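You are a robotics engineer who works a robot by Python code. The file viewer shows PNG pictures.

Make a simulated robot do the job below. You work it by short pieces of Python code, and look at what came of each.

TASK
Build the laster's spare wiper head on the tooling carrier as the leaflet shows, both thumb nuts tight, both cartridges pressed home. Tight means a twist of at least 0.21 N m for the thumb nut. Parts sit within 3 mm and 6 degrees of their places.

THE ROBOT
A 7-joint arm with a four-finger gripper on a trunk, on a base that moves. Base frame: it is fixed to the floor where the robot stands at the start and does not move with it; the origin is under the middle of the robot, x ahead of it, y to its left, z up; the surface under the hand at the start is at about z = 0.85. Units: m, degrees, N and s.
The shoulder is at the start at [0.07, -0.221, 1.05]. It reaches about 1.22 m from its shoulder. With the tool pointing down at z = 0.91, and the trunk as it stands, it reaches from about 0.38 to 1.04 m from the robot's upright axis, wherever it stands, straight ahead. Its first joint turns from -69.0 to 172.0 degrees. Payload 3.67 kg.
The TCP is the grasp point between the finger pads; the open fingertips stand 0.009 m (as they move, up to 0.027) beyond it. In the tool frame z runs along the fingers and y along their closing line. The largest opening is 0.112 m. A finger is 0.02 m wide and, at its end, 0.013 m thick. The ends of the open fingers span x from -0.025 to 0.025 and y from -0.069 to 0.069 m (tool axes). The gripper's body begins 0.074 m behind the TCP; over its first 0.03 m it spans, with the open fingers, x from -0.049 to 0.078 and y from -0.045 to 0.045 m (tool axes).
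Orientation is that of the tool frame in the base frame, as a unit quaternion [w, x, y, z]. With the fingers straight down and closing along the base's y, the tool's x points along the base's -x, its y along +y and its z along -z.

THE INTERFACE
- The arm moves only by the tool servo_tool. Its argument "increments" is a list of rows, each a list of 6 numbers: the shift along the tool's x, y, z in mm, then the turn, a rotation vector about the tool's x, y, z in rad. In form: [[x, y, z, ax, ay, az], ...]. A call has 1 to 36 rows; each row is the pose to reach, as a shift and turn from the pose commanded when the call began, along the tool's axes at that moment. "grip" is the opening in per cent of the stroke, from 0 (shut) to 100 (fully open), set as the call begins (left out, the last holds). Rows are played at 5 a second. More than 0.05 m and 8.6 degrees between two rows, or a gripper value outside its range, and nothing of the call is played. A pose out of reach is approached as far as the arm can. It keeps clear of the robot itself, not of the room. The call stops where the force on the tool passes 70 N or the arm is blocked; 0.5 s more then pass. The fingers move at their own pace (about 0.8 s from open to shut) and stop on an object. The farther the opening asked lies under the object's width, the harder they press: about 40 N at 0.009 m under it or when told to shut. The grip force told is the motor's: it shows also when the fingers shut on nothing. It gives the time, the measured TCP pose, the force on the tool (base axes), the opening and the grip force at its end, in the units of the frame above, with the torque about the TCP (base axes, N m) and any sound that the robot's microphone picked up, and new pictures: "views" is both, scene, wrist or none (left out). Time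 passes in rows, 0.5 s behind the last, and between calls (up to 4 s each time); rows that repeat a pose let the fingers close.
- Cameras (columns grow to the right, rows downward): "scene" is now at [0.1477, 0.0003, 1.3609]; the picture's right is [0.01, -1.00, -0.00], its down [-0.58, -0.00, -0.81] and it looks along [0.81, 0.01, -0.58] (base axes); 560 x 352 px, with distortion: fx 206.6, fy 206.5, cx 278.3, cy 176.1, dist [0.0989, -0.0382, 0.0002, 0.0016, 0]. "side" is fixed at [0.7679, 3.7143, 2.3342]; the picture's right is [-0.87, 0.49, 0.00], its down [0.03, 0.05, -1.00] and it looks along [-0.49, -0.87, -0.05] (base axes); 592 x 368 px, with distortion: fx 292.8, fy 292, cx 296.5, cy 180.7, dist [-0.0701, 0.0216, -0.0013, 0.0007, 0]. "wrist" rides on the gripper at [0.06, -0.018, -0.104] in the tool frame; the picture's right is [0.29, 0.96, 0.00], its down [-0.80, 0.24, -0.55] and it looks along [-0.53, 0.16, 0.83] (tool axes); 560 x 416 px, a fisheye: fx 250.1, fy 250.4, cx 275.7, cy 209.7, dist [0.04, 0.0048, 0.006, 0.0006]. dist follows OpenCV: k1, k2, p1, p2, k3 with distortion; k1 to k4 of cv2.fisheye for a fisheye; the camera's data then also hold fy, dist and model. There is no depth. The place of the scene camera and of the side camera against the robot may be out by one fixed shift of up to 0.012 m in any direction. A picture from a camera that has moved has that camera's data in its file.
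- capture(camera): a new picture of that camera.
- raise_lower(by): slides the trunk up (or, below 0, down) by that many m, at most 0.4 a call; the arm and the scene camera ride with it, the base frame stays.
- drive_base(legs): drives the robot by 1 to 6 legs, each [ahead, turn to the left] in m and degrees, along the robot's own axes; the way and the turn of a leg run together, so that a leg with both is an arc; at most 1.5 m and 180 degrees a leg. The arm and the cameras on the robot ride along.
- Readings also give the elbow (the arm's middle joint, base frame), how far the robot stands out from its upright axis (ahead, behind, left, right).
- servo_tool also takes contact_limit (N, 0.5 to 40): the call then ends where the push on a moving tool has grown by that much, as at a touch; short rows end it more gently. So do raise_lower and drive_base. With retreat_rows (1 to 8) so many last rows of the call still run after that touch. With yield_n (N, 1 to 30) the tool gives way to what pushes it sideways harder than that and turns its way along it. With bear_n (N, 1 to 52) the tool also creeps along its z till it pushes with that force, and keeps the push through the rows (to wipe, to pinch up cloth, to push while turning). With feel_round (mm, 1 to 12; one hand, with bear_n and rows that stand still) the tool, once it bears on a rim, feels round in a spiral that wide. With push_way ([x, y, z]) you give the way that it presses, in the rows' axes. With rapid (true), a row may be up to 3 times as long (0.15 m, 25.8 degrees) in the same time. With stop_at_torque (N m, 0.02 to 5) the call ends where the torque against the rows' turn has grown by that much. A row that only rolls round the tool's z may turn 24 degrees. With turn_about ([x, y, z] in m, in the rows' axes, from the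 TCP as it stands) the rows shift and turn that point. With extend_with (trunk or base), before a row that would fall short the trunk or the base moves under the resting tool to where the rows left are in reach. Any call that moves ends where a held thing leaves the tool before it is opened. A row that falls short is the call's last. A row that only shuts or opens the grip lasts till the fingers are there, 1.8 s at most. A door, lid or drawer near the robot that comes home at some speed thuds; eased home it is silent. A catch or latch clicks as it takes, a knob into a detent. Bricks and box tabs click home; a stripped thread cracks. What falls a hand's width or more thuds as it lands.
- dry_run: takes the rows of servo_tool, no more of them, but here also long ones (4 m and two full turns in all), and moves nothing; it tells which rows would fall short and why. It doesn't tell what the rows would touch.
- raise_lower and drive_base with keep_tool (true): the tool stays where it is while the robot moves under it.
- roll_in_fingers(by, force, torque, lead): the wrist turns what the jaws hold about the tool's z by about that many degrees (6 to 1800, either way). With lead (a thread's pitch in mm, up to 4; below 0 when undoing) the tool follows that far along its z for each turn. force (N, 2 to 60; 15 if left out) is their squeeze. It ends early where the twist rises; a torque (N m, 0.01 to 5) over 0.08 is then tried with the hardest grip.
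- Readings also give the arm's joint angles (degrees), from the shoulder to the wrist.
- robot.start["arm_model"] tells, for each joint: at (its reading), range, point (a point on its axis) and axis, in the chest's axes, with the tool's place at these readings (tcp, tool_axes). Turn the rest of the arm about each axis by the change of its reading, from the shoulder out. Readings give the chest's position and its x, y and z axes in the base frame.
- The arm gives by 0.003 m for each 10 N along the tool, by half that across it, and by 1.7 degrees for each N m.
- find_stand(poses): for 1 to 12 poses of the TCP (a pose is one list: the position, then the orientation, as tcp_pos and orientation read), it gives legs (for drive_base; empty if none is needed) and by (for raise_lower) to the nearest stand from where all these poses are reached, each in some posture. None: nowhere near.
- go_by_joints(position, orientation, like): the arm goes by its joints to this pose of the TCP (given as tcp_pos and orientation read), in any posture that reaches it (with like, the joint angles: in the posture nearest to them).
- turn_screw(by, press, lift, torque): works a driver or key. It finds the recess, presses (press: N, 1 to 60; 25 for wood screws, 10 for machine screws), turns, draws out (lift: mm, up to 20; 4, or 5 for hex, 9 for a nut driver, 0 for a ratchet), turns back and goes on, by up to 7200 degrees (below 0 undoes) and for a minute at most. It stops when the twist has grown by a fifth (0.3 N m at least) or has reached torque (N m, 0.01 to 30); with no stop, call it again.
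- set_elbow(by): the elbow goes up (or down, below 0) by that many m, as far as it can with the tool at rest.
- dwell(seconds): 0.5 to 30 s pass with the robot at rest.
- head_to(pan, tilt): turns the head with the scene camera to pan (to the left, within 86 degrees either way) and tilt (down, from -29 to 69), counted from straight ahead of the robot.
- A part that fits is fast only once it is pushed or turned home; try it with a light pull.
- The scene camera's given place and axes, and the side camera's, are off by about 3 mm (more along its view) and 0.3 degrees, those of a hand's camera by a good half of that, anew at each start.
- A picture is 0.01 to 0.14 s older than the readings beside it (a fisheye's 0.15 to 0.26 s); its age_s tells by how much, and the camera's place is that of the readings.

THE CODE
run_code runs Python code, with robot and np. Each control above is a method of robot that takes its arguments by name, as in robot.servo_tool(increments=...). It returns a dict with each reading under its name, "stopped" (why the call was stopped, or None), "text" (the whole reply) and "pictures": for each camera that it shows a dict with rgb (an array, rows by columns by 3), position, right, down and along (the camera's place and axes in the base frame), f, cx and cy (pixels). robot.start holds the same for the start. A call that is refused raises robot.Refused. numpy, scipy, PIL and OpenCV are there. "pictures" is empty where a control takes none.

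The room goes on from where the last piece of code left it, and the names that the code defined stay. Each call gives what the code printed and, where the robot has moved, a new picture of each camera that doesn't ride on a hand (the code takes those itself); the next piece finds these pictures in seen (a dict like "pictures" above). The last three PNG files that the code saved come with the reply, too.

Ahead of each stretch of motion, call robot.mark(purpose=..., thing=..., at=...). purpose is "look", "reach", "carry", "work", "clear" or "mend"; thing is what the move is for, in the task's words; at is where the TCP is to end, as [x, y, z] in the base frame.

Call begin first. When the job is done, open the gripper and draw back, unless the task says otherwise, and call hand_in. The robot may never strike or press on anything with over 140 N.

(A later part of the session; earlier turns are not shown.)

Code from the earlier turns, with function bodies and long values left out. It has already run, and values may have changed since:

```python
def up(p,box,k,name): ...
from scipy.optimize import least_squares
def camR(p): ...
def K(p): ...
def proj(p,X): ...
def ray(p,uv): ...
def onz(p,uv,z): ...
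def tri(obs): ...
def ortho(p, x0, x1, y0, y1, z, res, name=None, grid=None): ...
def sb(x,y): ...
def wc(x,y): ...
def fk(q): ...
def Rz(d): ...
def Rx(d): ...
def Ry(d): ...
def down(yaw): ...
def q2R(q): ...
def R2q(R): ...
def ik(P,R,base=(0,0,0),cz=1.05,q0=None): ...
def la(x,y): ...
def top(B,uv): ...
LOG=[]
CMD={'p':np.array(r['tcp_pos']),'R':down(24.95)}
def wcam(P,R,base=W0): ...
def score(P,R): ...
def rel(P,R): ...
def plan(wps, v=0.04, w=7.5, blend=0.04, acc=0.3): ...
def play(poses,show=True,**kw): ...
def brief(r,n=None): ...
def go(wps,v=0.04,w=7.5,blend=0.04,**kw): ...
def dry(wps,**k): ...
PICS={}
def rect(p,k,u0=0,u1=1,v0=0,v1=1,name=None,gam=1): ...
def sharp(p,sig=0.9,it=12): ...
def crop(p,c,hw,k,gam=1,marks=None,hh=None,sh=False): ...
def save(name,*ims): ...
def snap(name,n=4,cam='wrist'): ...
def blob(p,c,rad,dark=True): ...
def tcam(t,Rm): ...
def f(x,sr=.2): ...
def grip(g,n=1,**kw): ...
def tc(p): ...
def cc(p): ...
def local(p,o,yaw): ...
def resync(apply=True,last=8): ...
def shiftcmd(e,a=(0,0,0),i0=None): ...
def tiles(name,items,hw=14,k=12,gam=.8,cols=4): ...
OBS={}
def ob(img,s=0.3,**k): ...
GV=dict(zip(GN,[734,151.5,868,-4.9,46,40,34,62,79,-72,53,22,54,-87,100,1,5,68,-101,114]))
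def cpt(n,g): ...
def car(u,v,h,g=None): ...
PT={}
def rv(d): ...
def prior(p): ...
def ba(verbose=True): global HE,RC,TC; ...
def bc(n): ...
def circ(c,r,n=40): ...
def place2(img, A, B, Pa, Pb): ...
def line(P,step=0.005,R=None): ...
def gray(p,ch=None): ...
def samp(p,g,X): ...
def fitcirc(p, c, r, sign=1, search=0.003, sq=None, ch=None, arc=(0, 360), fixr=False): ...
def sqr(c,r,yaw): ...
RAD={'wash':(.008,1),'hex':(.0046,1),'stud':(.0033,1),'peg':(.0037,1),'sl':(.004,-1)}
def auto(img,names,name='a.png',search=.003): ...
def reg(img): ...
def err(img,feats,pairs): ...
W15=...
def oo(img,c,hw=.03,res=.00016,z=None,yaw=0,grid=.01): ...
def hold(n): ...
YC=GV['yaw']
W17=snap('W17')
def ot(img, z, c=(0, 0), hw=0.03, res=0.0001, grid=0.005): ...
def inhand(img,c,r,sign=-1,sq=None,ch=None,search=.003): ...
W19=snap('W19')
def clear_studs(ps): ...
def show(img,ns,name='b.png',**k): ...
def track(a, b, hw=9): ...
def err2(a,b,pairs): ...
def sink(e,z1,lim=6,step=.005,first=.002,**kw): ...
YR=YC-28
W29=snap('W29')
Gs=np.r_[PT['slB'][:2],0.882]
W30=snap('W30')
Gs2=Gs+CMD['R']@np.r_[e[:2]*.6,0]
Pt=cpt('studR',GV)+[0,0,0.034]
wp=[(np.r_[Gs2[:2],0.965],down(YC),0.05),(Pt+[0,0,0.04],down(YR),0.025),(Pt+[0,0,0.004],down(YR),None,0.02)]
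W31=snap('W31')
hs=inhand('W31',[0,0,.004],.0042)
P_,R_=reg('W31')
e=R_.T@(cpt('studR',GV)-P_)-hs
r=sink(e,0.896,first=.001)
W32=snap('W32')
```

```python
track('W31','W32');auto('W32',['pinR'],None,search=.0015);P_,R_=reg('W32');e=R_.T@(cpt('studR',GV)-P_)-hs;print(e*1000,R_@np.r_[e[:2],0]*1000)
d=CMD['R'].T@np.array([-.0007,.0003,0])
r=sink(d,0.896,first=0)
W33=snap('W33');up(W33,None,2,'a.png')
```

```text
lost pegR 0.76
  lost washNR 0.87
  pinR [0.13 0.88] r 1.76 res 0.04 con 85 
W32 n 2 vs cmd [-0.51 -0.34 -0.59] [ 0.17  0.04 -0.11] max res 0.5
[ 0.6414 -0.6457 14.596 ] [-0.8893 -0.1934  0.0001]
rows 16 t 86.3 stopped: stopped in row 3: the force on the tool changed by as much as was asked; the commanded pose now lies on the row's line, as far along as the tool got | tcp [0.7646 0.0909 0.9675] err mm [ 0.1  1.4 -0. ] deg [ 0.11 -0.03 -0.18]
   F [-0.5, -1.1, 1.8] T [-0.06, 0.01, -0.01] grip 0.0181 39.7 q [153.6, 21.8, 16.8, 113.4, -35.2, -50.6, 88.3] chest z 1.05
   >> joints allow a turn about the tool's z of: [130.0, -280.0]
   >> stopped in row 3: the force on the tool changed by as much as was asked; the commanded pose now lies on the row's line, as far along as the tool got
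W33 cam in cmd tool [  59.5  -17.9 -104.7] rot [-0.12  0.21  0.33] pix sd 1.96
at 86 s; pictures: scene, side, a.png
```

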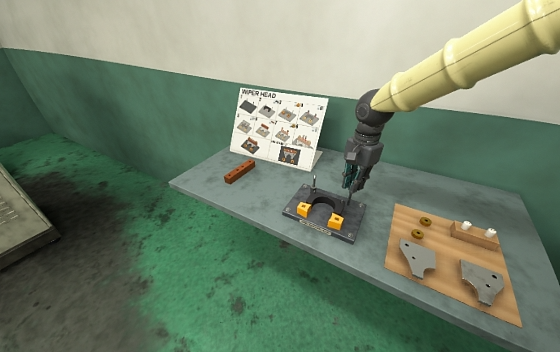

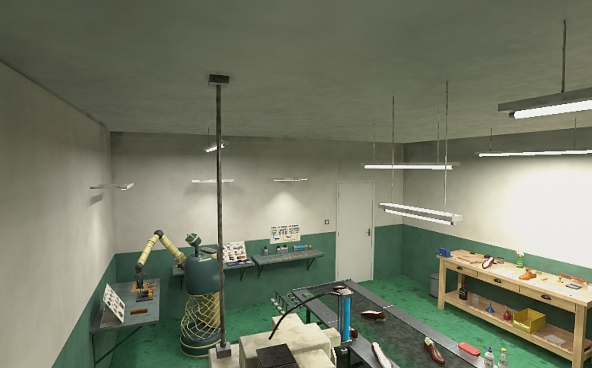

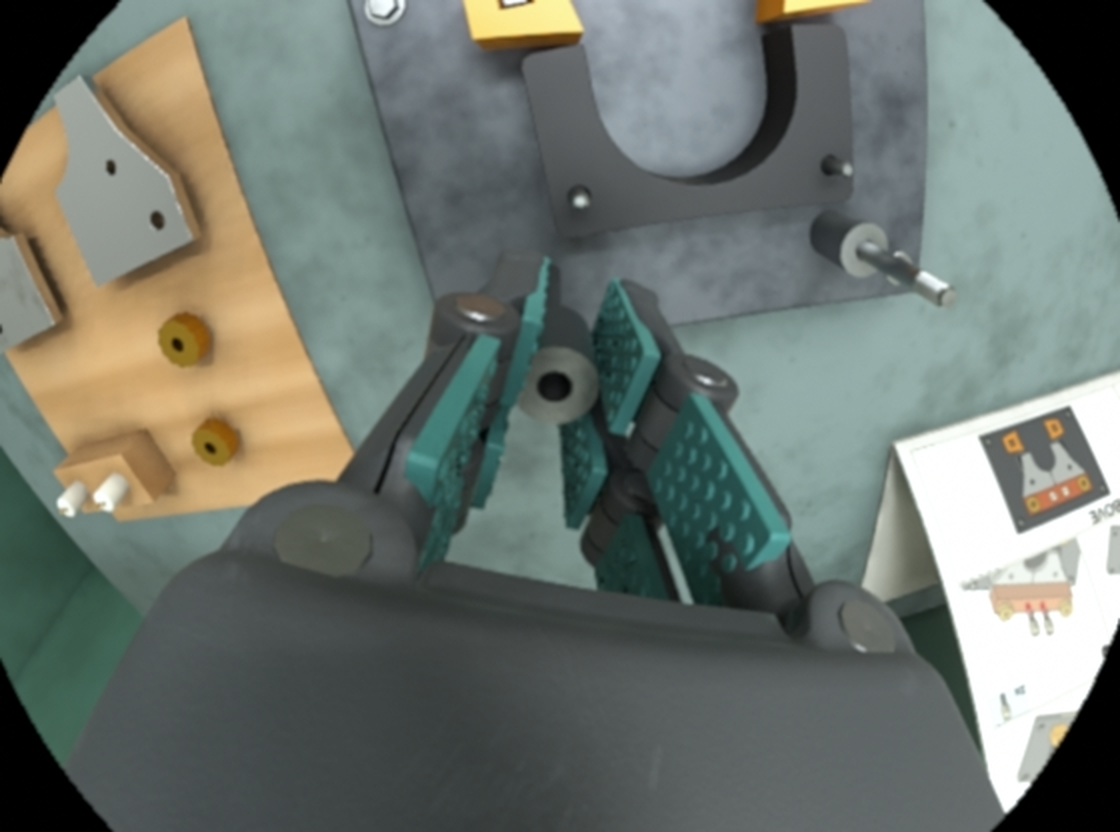

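```python
track('W32','W33');auto('W33',['pinR'],None,search=.0015);P_,R_=reg('W33');hs=inhand('W33',[0,0,.004],.0042);e=R_.T@(cpt('studR',GV)-P_)-hs;print(e*1000,R_@np.r_[e[:2],0]*1000)
for i in('W31','W32','W33'): print(i,OBS[(i,'pinR')],OBS.get((i,'studL')))
show('W33',['pinR','pinL','studL','washNR','studbR'])
save('a.png',crop(W29,(279,232),25,12,.7,hh=50),crop(W15,(140,125),35,12,.7,hh=35))
```

```text
pinR [0.44 0.88] r 1.79 res 0.11 con 64 
W33 n 2 vs cmd [-0.03 -0.22  0.36] [ 0.1  -0.   -0.13] max res 0.7
  in hand [-0.13  0.    4.  ] r 4.29 res 0.06 con 36
[ 0.2758 -0.8509 14.6494] [-0.6942 -0.5642 -0.001 ]
W31 (array([290.6621,  98.4553]), 0.3) (array([456.7474, 140.8521]), 0.3)
W32 (array([290.071 ,  99.7292]), 0.3) (array([473.8289, 148.6464]), 0.3)
W33 (array([289.6647, 100.1224]), 0.3) (array([473.3671, 149.0779]), 0.3)
pinR [289.45 100.09]
pinL [422.23  84.51]
studL [473.45 149.09]
washNR [192.64   2.33]
studbR [275.42 136.03]
crop origin 254 182 k 12
crop origin 105 90 k 12
at 86 s; pictures: b.png, a.png
```

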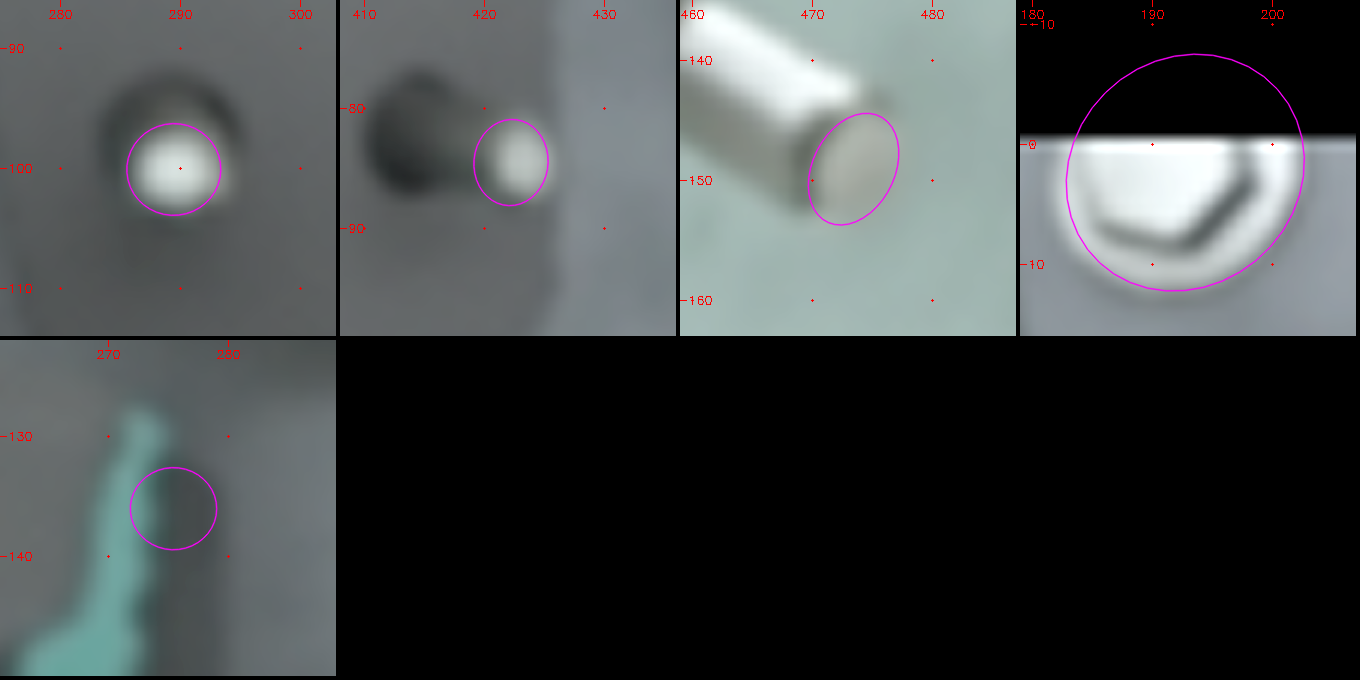

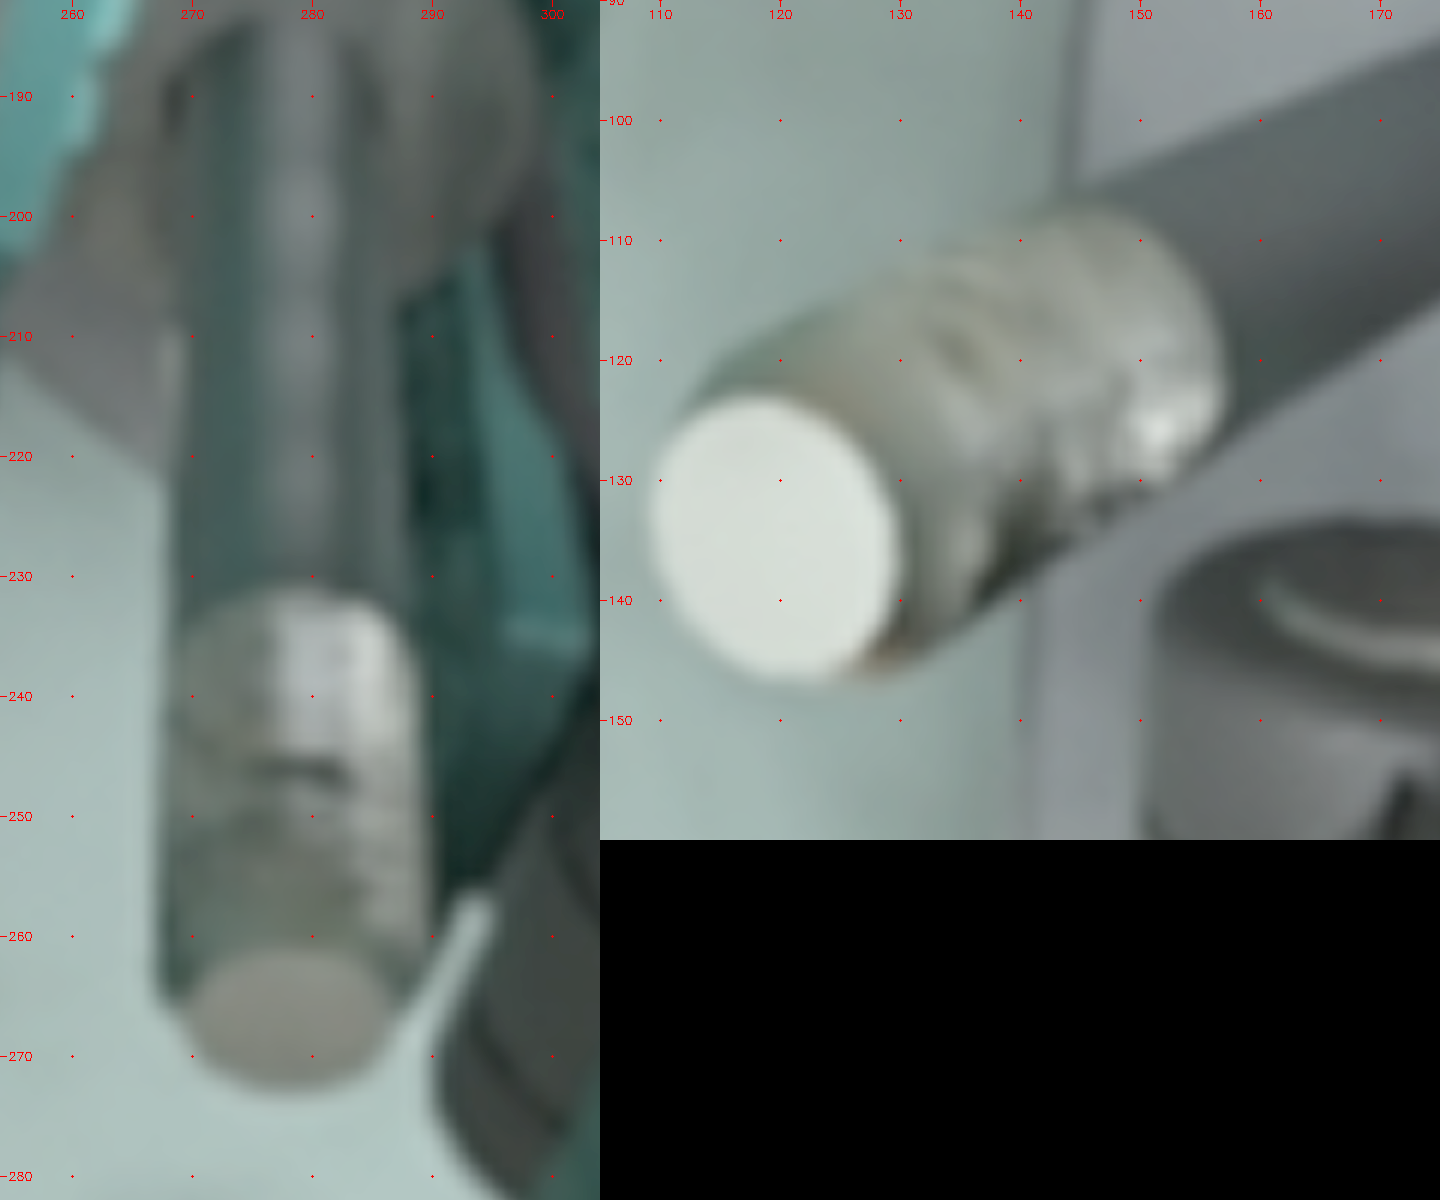

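```python
r=sink(e*1.1,0.896,first=-0.001)
W34=snap('W34');up(W34,None,2,'a.png')
```

```text
rows 16 t 87.5 stopped: stopped in row 3: the force on the tool changed by as much as was asked; the commanded pose now lies on the row's line, as far along as the tool got | tcp [0.7645 0.0898 0.9666] err mm [ 0.   0.3 -0.9] deg [ 0.25  0.05 -0.18]
   F [-0.6, 0.1, -0.6] T [0.0, -0.01, -0.01] grip 0.0181 39.5 q [153.6, 21.7, 16.6, 113.5, -35.0, -50.3, 88.1] chest z 1.0499
   >> joints allow a turn about the tool's z of: [130.0, -280.0]
   >> stopped in row 3: the force on the tool changed by as much as was asked; the commanded pose now lies on the row's line, as far along as the tool got
W34 cam in cmd tool [  59.5  -19.1 -103.6] rot [-0.24  0.39  0.19] pix sd 3.05
at 88 s; pictures: scene, side, a.png
```

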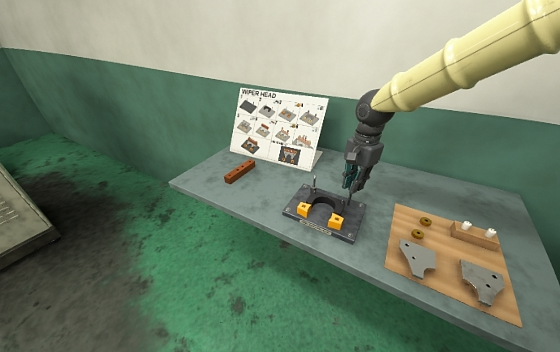

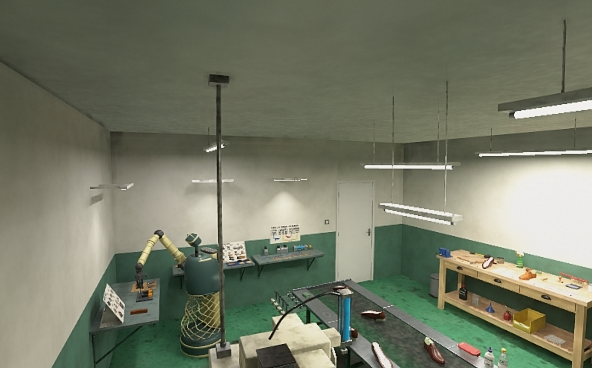

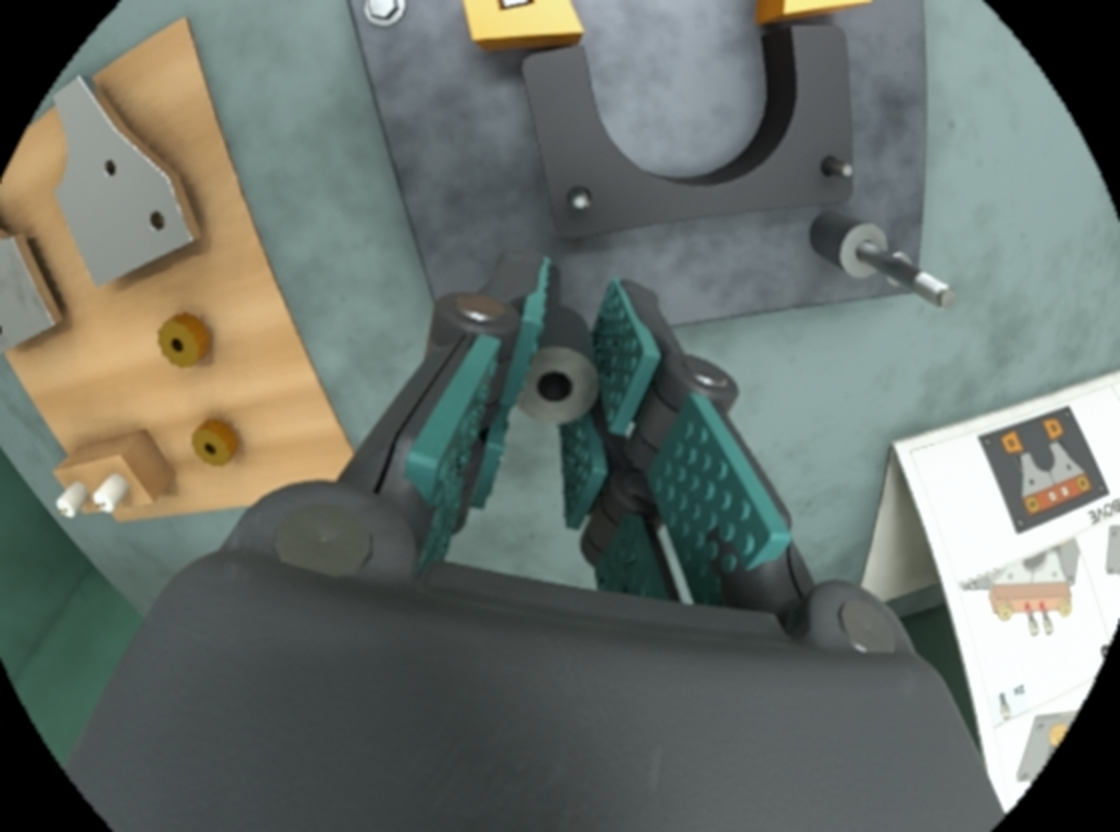

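```python
def feel(bear=8,rad=2,n=5,**kw):
    p0=CMD['p'].copy()
    r=robot.servo_tool(increments=[[0]*6]*n,bear_n=bear,feel_round=rad,**kw);r['_cut']=True
    CMD['p']=np.array(r['tcp_pos'],float);LOG.append((CMD['p'].copy(),CMD['R'].copy(),r));brief(r,n);print('moved mm',np.round((CMD['p']-p0)*1000,1));return r
robot.mark(purpose='work',thing='second spacer',at=list(cpt('studbR',GV)+[0,0,.032]))
r=feel(8,2)
W35=snap('W35');up(W35,None,2,'a.png')
```

```text
rows 5 t 97.1 stopped: stopped in row 5: it sank and bears again, or is held from two sides; the commanded pose is now the measured one | tcp [0.7645 0.0901 0.9027] err mm [0. 0. 0.] deg [ 0.23 -0.43 -0.07]
   F [1.0, -1.6, -0.3] T [-0.07, -0.03, 0.03] grip 0.0174 39.6 q [149.3, 18.9, 13.9, 115.4, -36.0, -42.2, 88.7] chest z 1.0499
   >> mean force: [-0.76, -0.12, 2.76]
   >> joints allow a turn about the tool's z of: [130.0, -290.0]
   >> the tool went since the first touch: [-0.0011, 0.0004, 0.0006]
   >> stopped in row 5: it sank and bears again, or is held from two sides; the commanded pose is now the measured one
moved mm [  0.    0.6 -64.8]
W35 cam in cmd tool [  60.   -19.4 -102.7] rot [-0.38 -0.16  0.1 ] pix sd 4.88
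at 97 s; pictures: scene, side, a.png
```

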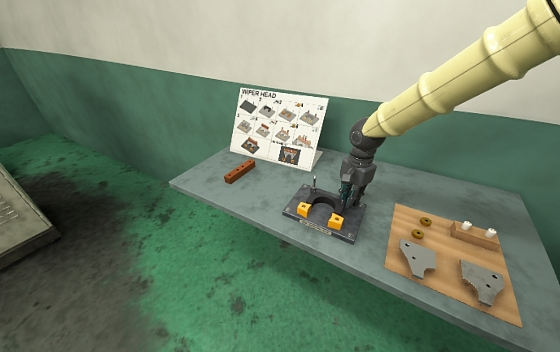

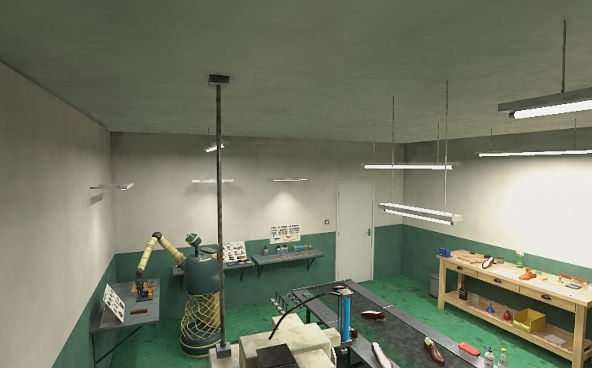

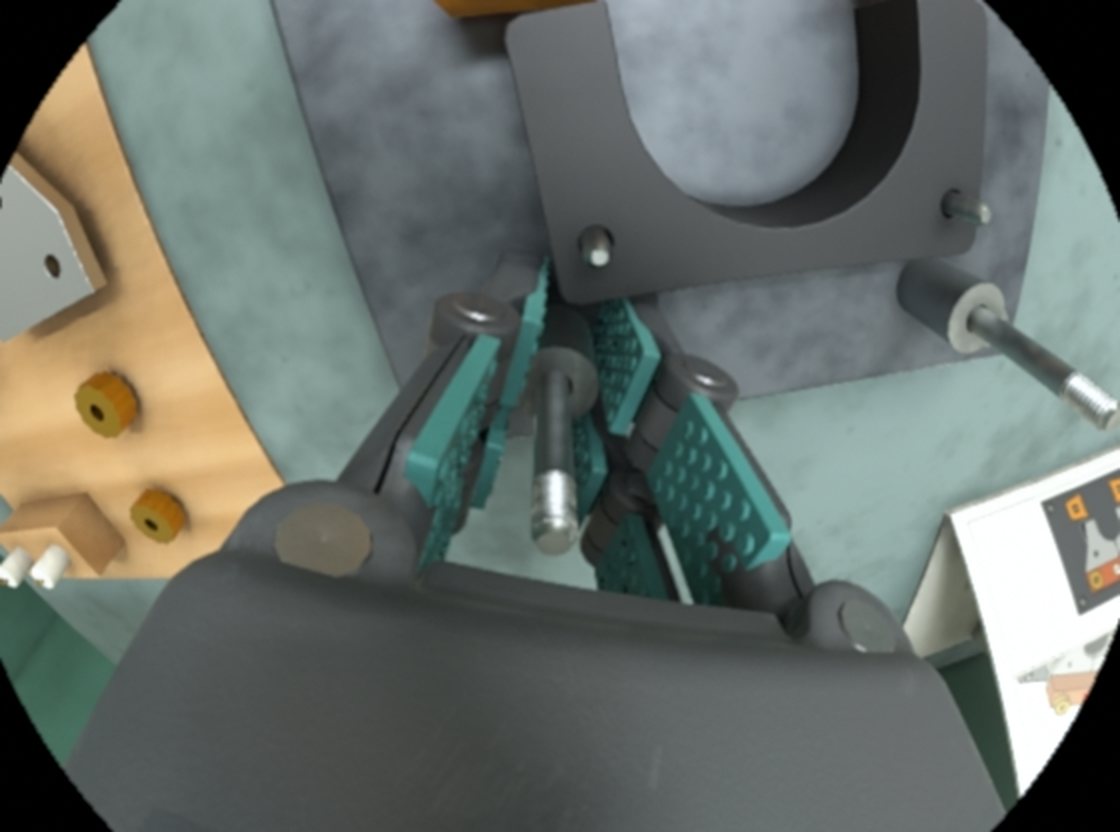

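```python
auto('W35',['pinR'],None,search=.002);reg('W35')
def obb(img,**k):
    for n,(u,v,rad) in k.items(): OBS[(img,n)]=(blob(PICS[img],(u/2,v/2),rad),.3)
obb('W0',wLs=(740,256,5),wLp=(744,214,4),wRs=(551,179,5),wRp=(586,148,4),nut1=(685,306,4),nut2=(635,358,4))
obb('W17',wLs=(120,288,8),wLp=(87,206,7),nut1=(104,393,6),nut2=(106,477,5))
obb('W19',wLs=(68,304,9),wLp=(30,213,8),nut1=(63,416,7),nut2=(73,505,5))
obb('W31',wLs=(185,214,8),wLp=(140,163,6),nut1=(201,331,6),nut2=(229,431,5))
obb('W32',wLs=(157,219,8),wLp=(111,166,6),nut1=(177,344,6),nut2=(210,447,5))
obb('W35',wLs=(52,265,9),nut1=(97,411,7),nut2=(150,524,6))
import time;t0=time.time();ba();print(time.time()-t0)
save('a.png',oo('W0',np.array([0.645,-0.165,PT['wLs'][2]]),hw=.125,res=.00022,yaw=YC,grid=.02))
save('b.png',crop(W17,(50,105),50,6,.8,hh=75),crop(W32,(55,100),55,6,.8,hh=75))
S35=snap('S35',4,'scene');save('c.png',crop(S35,(452,262),70,9,.8,hh=55))
```

```text
pinR [1.3  0.88] r 1.69 res 0.11 con 64 
W35 n 1 vs cmd [-1.03 -0.98 -0.62] [ 0.15 -0.3  -0.02] max res 0.4
W0 [ 0.15  0.64  0.1   0.12  0.02 -0.06] vs cmd None []
W1 [ 0.1   1.35 -0.45  0.04  0.02  0.05] vs cmd None []
W2 [ 0.07  0.14 -0.02  0.02 -0.01  0.03] vs cmd (array([-0.1,  0.4,  0.6]), array([-0.08, -0.03, -0.03])) []
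W3 [ 0.43 -0.29 -0.25  0.01 -0.01  0.04] vs cmd (array([ 1.4, -0.5, -0.6]), array([-0.02,  0.06,  0.02])) []
W5 [-0.36  0.17  0.02  0.04 -0.05 -0.33] vs cmd (array([ 0.1,  1. , -0.7]), array([ 0.05, -0.12, -0.38])) []
W6 [0.19 0.12 0.44 0.02 0.01 0.07] vs cmd (array([ 0.3, -0.2,  0.4]), array([ 0.  , -0.02,  0.08])) []
W8 [-0.29 -0.25 -0.25  0.01  0.    0.03] vs cmd (array([-0.9, -1.1, -0.6]), array([0.02, 0.09, 0.04])) []
W9 [ 1.08  0.48  0.55  0.01 -0.08  0.  ] vs cmd (array([ 1.7, -0.2, -0.7]), array([-0.13, -0.18, -0.12])) [('pinR', array([-0. ,  0.8]))]
W10 [ 0.02 -0.72  1.46  0.01  0.03 -0.03] vs cmd (array([0.1, 0.5, 0.6]), array([ 0.03,  0.02, -0.23])) []
W11 [ 0.34 -0.12 -0.15 -0.03 -0.01 -0.01] vs cmd (array([ 0.6,  0.7, -0.4]), array([-0.21, -0.24, -0.26])) []
W12 [-0.83  0.12 -0.59 -0.03 -0.02 -0.02] vs cmd (array([-1.2,  0.9, -1. ]), array([-0.16, -0.18, -0.24])) []
W14 [ 0.01  0.34 -0.31 -0.02 -0.    0.01] vs cmd (array([-1. ,  1.1, -0.5]), array([-0.16, -0.18, -0.25])) []
W15 [ 0.2   0.18 -0.75 -0.01 -0.02  0.02] vs cmd (array([-0.2,  0.9, -1.3]), array([-0.19, -0.19, -0.21])) []
W17 [-0.74  0.01  0.13 -0.07 -0.   -0.03] vs cmd (array([-0. , -0.2,  0.1]), array([-0.24, -0.06, -0.07])) []
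W18 [ 0.04 -0.28 -0.64 -0.02 -0.   -0.  ] vs cmd (array([ 0.1, -0.9, -0.5]), array([-0.17, -0.04, -0.06])) []
W19 [ 0.42  0.07  0.08 -0.08 -0.01  0.06] vs cmd (array([ 0.8, -0.5, -0.2]), array([-0.14, -0.09, -0.01])) []
W20 [ 0.29 -0.26 -0.1  -0.   -0.01  0.02] vs cmd (array([ 0.6, -0.2,  1.5]), array([0.03, 0.03, 0.02])) []
W21 [ 0.5   0.47  1.96 -0.02 -0.03  0.08] vs cmd (array([-0.3,  1.9,  1.4]), array([ 0.1 , -0.09,  0.06])) []
W22 [-1.02  1.31  2.81  0.01 -0.02  0.03] vs cmd (array([-1.7,  2.3,  2. ]), array([ 0.14, -0.05, -0.  ])) []
W23 [ 0.08 -0.38  0.33 -0.02  0.01  0.01] vs cmd (array([-0.6,  0.6,  0.6]), array([ 0.15, -0.01,  0.01])) []
W24 [-0.77 -0.45  0.4  -0.02  0.03 -0.01] vs cmd (array([-0.3, -0.2, -0.1]), array([ 0.11, -0.07, -0.02])) []
W25 [ 0.09 -0.27 -0.04 -0.   -0.   -0.  ] vs cmd (array([-0.5, -0.2,  0.2]), array([ 0.16, -0.1 , -0.06])) []
W28 [-0.35  0.1  -0.45 -0.03 -0.   -0.03] vs cmd (array([-0.4,  0.2, -0.1]), array([ 0.21, -0.08, -0.11])) []
W29 [ 0.1  -0.01 -0.5   0.   -0.01 -0.02] vs cmd (array([ 0.2,  0.3, -0.9]), array([ 0.17, -0.15, -0.08])) []
W30 [-0.12 -0.08 -0.06 -0.    0.    0.  ] vs cmd (array([ 0.8, -0.5, -0. ]), array([ 0.09, -0.09, -0.11])) []
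W31 [-0.39 -0.32  0.42  0.03  0.01 -0.05] vs cmd (array([-0.8, -0.2, -0.3]), array([ 0.24,  0.04, -0.16])) []
W32 [ 0.6  -0.21 -0.53  0.09 -0.02 -0.02] vs cmd (array([ 0.2,  0.2, -1.2]), array([ 0.27,  0.02, -0.13])) []
W33 [ 0.23 -0.24  0.02 -0.   -0.   -0.  ] vs cmd (array([0.6, 0.3, 0.2]), array([ 0.1 , -0.02, -0.15])) []
W35 [-0.26 -0.28 -0.7   0.02 -0.04  0.03] vs cmd (array([-0.1, -0.4, -1.1]), array([ 0.17, -0.34, -0.  ])) []
HE [-1.18  0.65  0.09  0.03 -0.1  -0.08 25.09  5.07  9.   26.2  45.69  0.57] [0.21 0.17 0.68 0.05 0.04 0.05]
{'x': (735.94, 0.2), 'y': (153.57, 0.16), 'z': (869.18, 0.74), 'yaw': (-4.8, 0.05), 'pinv': (45.87, 0.14), 'pinh': (40.06, 0.6), 'studu': (33.81, 0.14), 'studv': (61.98, 0.11), 'studh': (79.95, 0.27), 'pegu': (-71.97, 0.16), 'pegv': (53.1, 0.09), 'pegh': (21.84, 0.28), 'sF': (53.9, 0.15), 'sN': (-86.01, 0.16), 'sv': (99.91, 0.11), 'wh': (1.41, 0.24), 'hh': (5.58, 0.26), 'cF': (66.89, 0.32), 'cN': (-99.26, 0.27), 'cv': (112.8, 0.23)}
{'bf': array([1.0899, 0.1741, 0.8785]), 'blk1': array([0.817 , 0.3408, 0.8762]), 'blk2': array([0.791 , 0.4585, 0.876 ]), 'bn': array([0.999 , 0.1659, 0.8779]), 'nut1': array([ 0.735 , -0.1065,  0.8681]), 'nut2': array([ 0.7982, -0.1306,  0.868 ]), 'slA': array([0.9449, 0.0707, 0.8775]), 'slB': array([ 1.0389, -0.0727,  0.8768]), 'wLp': array([ 0.6402, -0.0904,  0.8686]), 'wLs': array([ 0.6753, -0.0773,  0.8686])}
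5.386045217514038
crop origin 0 30 k 6
crop origin 0 25 k 6
crop origin 382 207 k 9
at 97 s; pictures: a.png, b.png, c.png
```

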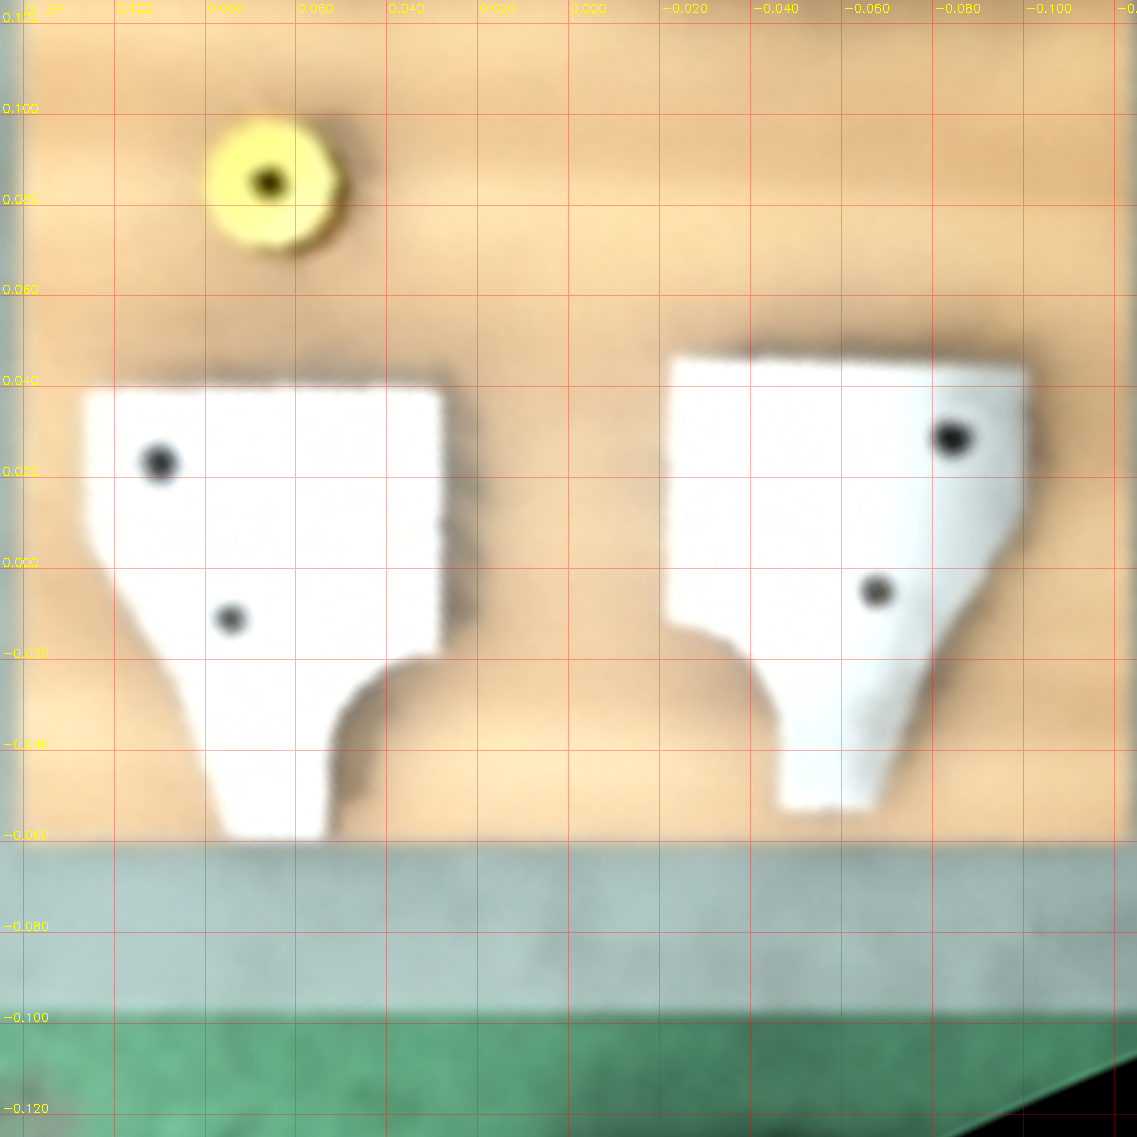

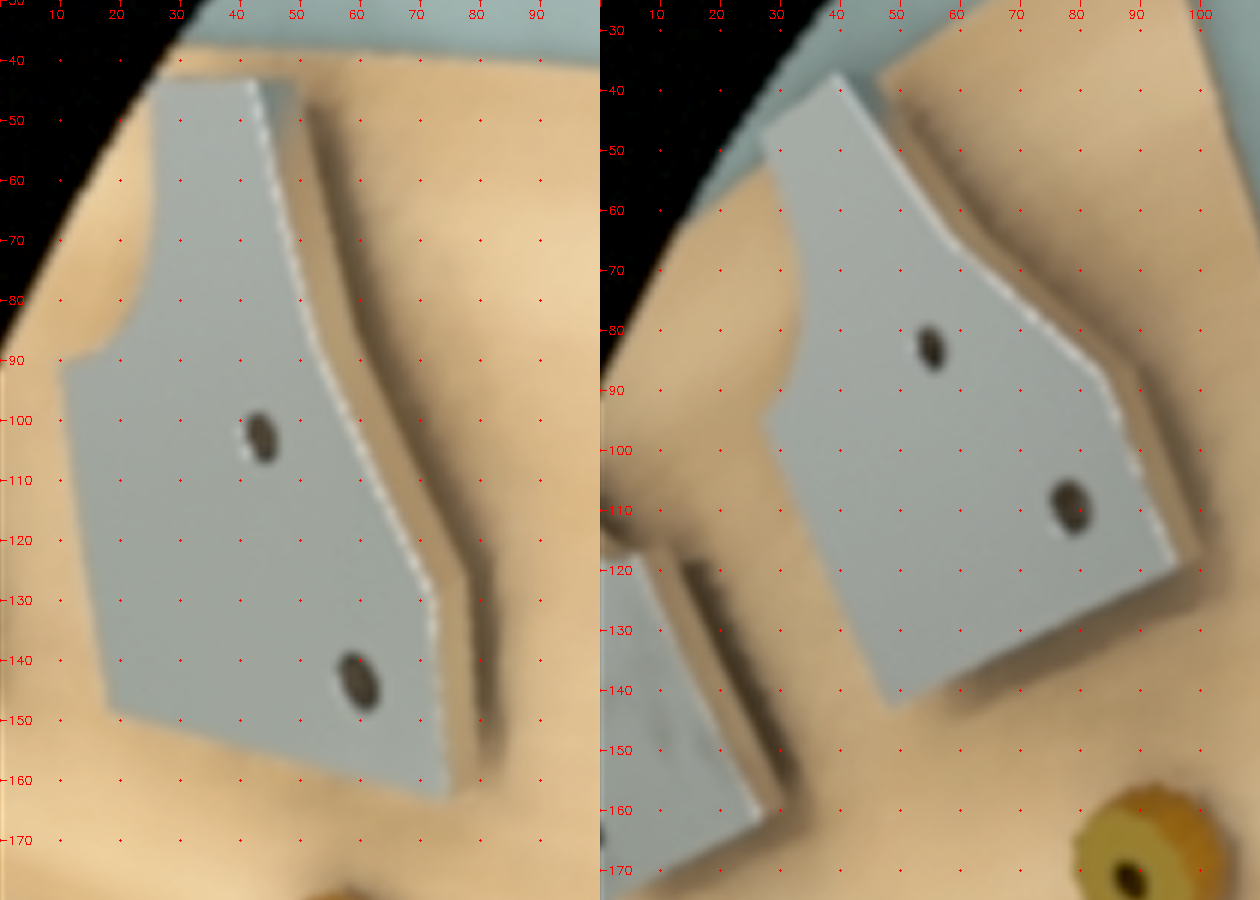

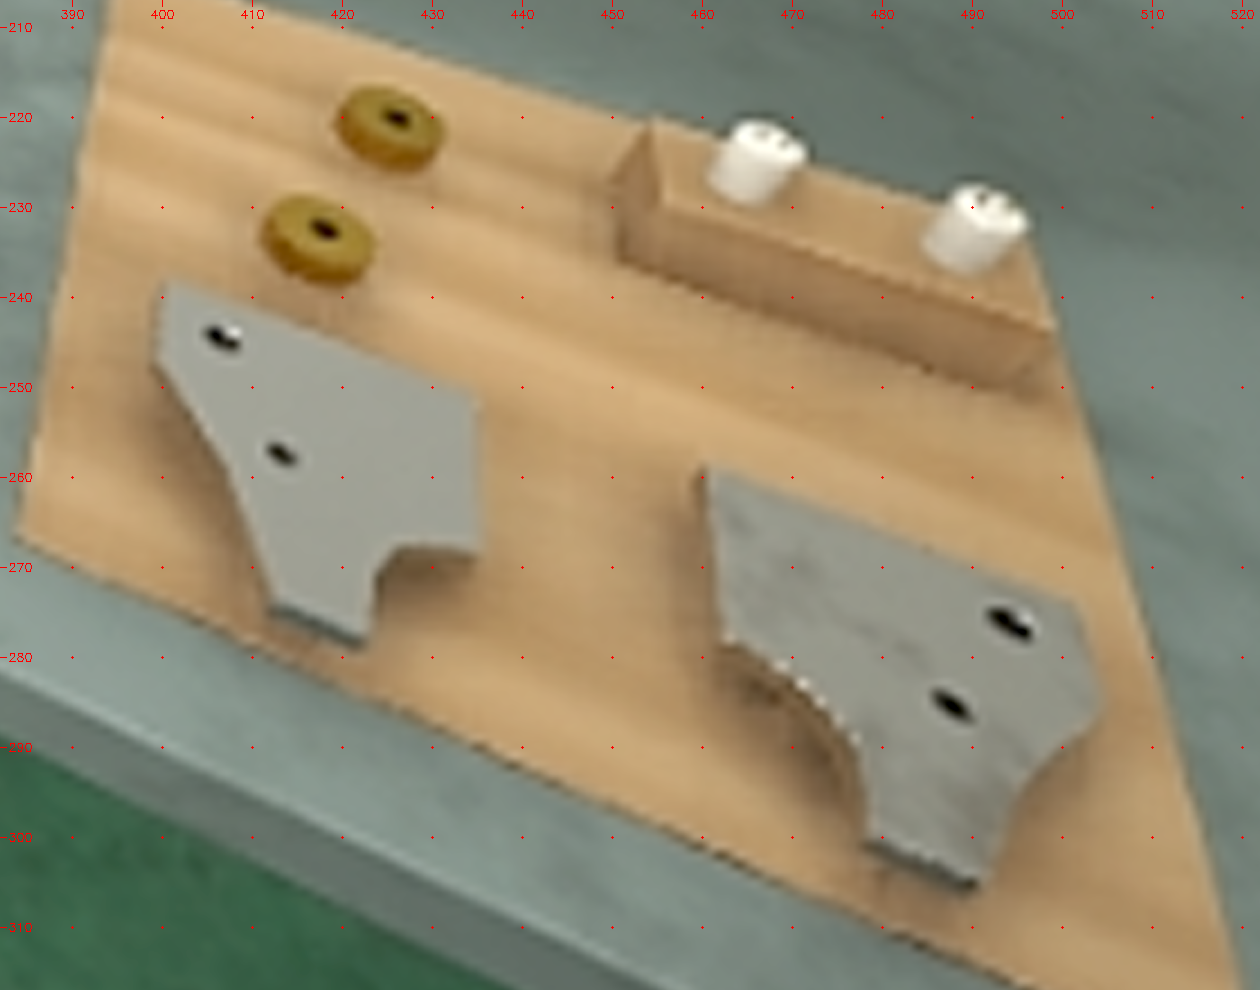

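```python
def vert(img,top,bot,z):
    p=bc(img);X=onz(p,top,z);s=least_squares(lambda h:proj(p,X-[0,0,h[0]])-bot,[.01]);return X,s.x,s.fun
zt=PT['wLs'][2]
print(vert('W17',(42.3,43),(49.7,43.2),zt),vert('W17',(72.3,129),(78,125),zt),vert('W17',(74.5,163.3),(79.5,160),zt),vert('W32',(96.3,119.5),(101,117),zt),vert('W32',(84,88),(89.5,86),zt),sep='\n')
save('a.png',crop(W19,(35,115),35,8,.8,hh=70),crop(W35,(35,150),35,8,.8,hh=75))
print('mat z',tri([(bc('W17'),(112.5,43)),(bc('W31'),(108,12)),(bc('W0'),(406.5,93.5)),(bc('W19'),(87.8,36.3))]))
for n in('wRs','wRp'): PT[n]=onz(bc('W0'),OBS[('W0',n)][0],zt)
def plate(s,p_,side):
    d=s-p_;yaw=np.degrees(np.arctan2(d[1],d[0])-np.arctan2(side*.0161,.0338))
    return p_+Rz(yaw)@[0.001,-side*0.0105,0],yaw,np.linalg.norm(d)
print(plate(PT['wLs'],PT['wLp'],1),plate(PT['wRs'],PT['wRp'],-1))
Gp,yp,_=plate(PT['wLs'],PT['wLp'],1)
wp=[(np.r_[CMD['p'][:2],1.0],CMD['R'],0.02,0.03),([0.66,-0.08,0.975],down(yp+80),0.04),(np.r_[Gp[:2],0.915],down(yp+90))]
dry(wp,w=8.3)
for P,y in((np.r_[Gp[:2],0.88],85),([0.635,-0.228,0.88],85),([0.635,-0.228,0.97],85)): print(ik(P,down(y),(0.068,0.015,24.8),q0=r['joint angles']))
```

```text
(array([ 0.5922, -0.0862,  0.8686]), array([0.0079]), array([-0.037 , -0.6483]))
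(array([ 0.6609, -0.0597,  0.8686]), array([0.0082]), array([0.4757, 0.9847]))
(array([ 0.6925, -0.0634,  0.8686]), array([0.0072]), array([-0.0672, -0.0983]))
(array([ 0.6927, -0.0628,  0.8686]), array([0.008]), array([0.1255, 0.2744]))
(array([ 0.6611, -0.0602,  0.8686]), array([0.0085]), array([0.1315, 0.5012]))
crop origin 0 45 k 8
crop origin 0 75 k 8
mat z (array([ 0.594 , -0.0301,  0.8502]), [array([ 0.18, -0.47]), array([-0.5 , -0.84]), array([-0.48,  0.63]), array([ 0.25, -0.26])])
(array([ 0.6402, -0.1009,  0.8686]), np.float64(-5.098820428047361), np.float64(0.03749293517330361)) (array([ 0.6362, -0.2221,  0.8686]), np.float64(-5.575686032793588), np.float64(0.03751169714235394))
21 every row is in reach
(array([167.5228,  48.0136,   2.7846, 138.6866, -68.0719, -52.4198,
       -13.2061]), np.float64(0.00030538083102893166))
(array([170.    ,  19.0924, -29.7844, 139.0404, -27.1921, -24.9877,
       -68.5069]), np.float64(0.0015372852061504637))
(array([ 158.134 ,   98.3518,   47.5373,  136.4773,  -76.4058, -113.0155,
        -15.8279]), np.float64(0.0004440886869384648))
at 97 s; pictures: scene, side, a.png
```

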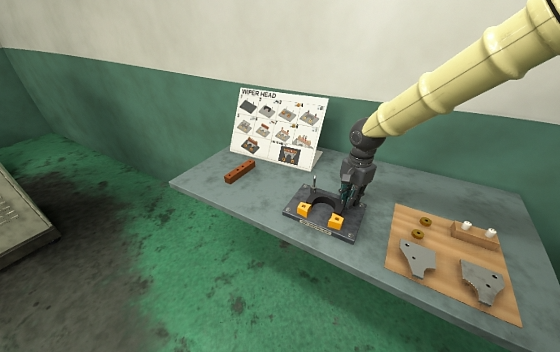

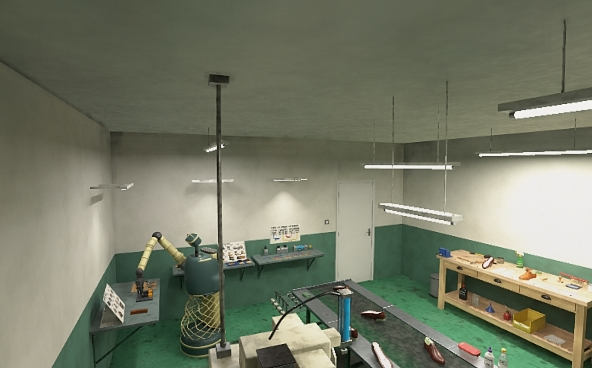

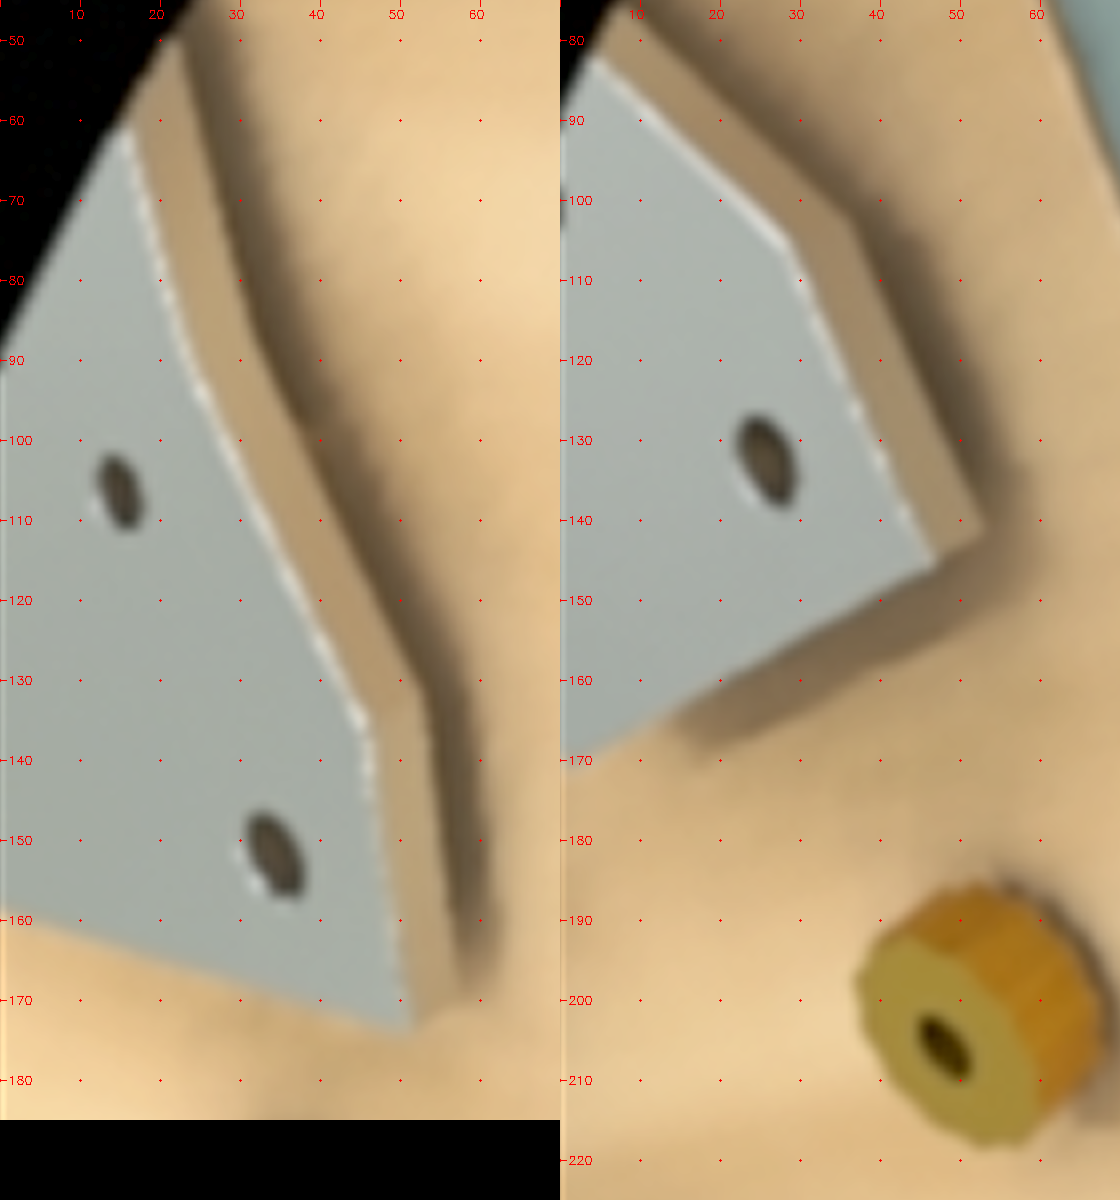

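```python
shiftcmd(np.array([-.0001,-.0004,-.0008]),np.radians([.15,-.3,0]))
robot.mark(purpose='clear',thing='second spacer',at=list(CMD['p']+[0,0,0.09]))
r=grip(100)
robot.mark(purpose='reach',thing='left wiper plate',at=[Gp[0],Gp[1],0.873])
wp=[(np.r_[CMD['p'][:2],0.99],CMD['R'],0.02,0.03),([0.665,-0.07,0.975],down(yp+70),0.04),(np.r_[Gp[:2],0.91],down(yp+90))]
r=go(wp,w=8.3)
W36=snap('W36');up(W36,None,2,'a.png');save('b.png',ot('W36',.0414,hw=.07,res=.00016,grid=.01))
```

```text
rows 1 t 98.0 stopped: None | tcp [0.7631 0.0897 0.9005] err mm [-1.3  0.  -1.4] deg [-0.14 -0.06 -0.07]
   F [-0.3, -0.2, -0.1] T [0.01, -0.01, 0.01] grip 0.1121 0.0 q [149.3, 18.9, 13.9, 115.5, -35.9, -42.1, 88.7] chest z 1.0501
   >> mean force: [0.26, -0.25, -0.11]
   >> joints allow a turn about the tool's z of: [130.0, -290.0]
rows 20 t 102.5 stopped: None | tcp [ 0.6396 -0.1025  0.9089] err mm [-0.6 -1.6 -1.1] deg [ 0.08 -0.08  0.15]
   F [0.5, 0.5, 0.4] T [-0.03, 0.01, 0.0] grip 0.1121 0.0 q [156.3, 73.2, 29.6, 138.3, -76.0, -81.7, -5.3] chest z 1.0497
   >> joints allow a turn about the tool's z of: [180.0, -160.0]
W36 cam in cmd tool [  61.9  -15.9 -101.6] rot [-0.1  -0.   -0.02] pix sd 7.73
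at 102 s; pictures: scene, side, a.png, b.png
```

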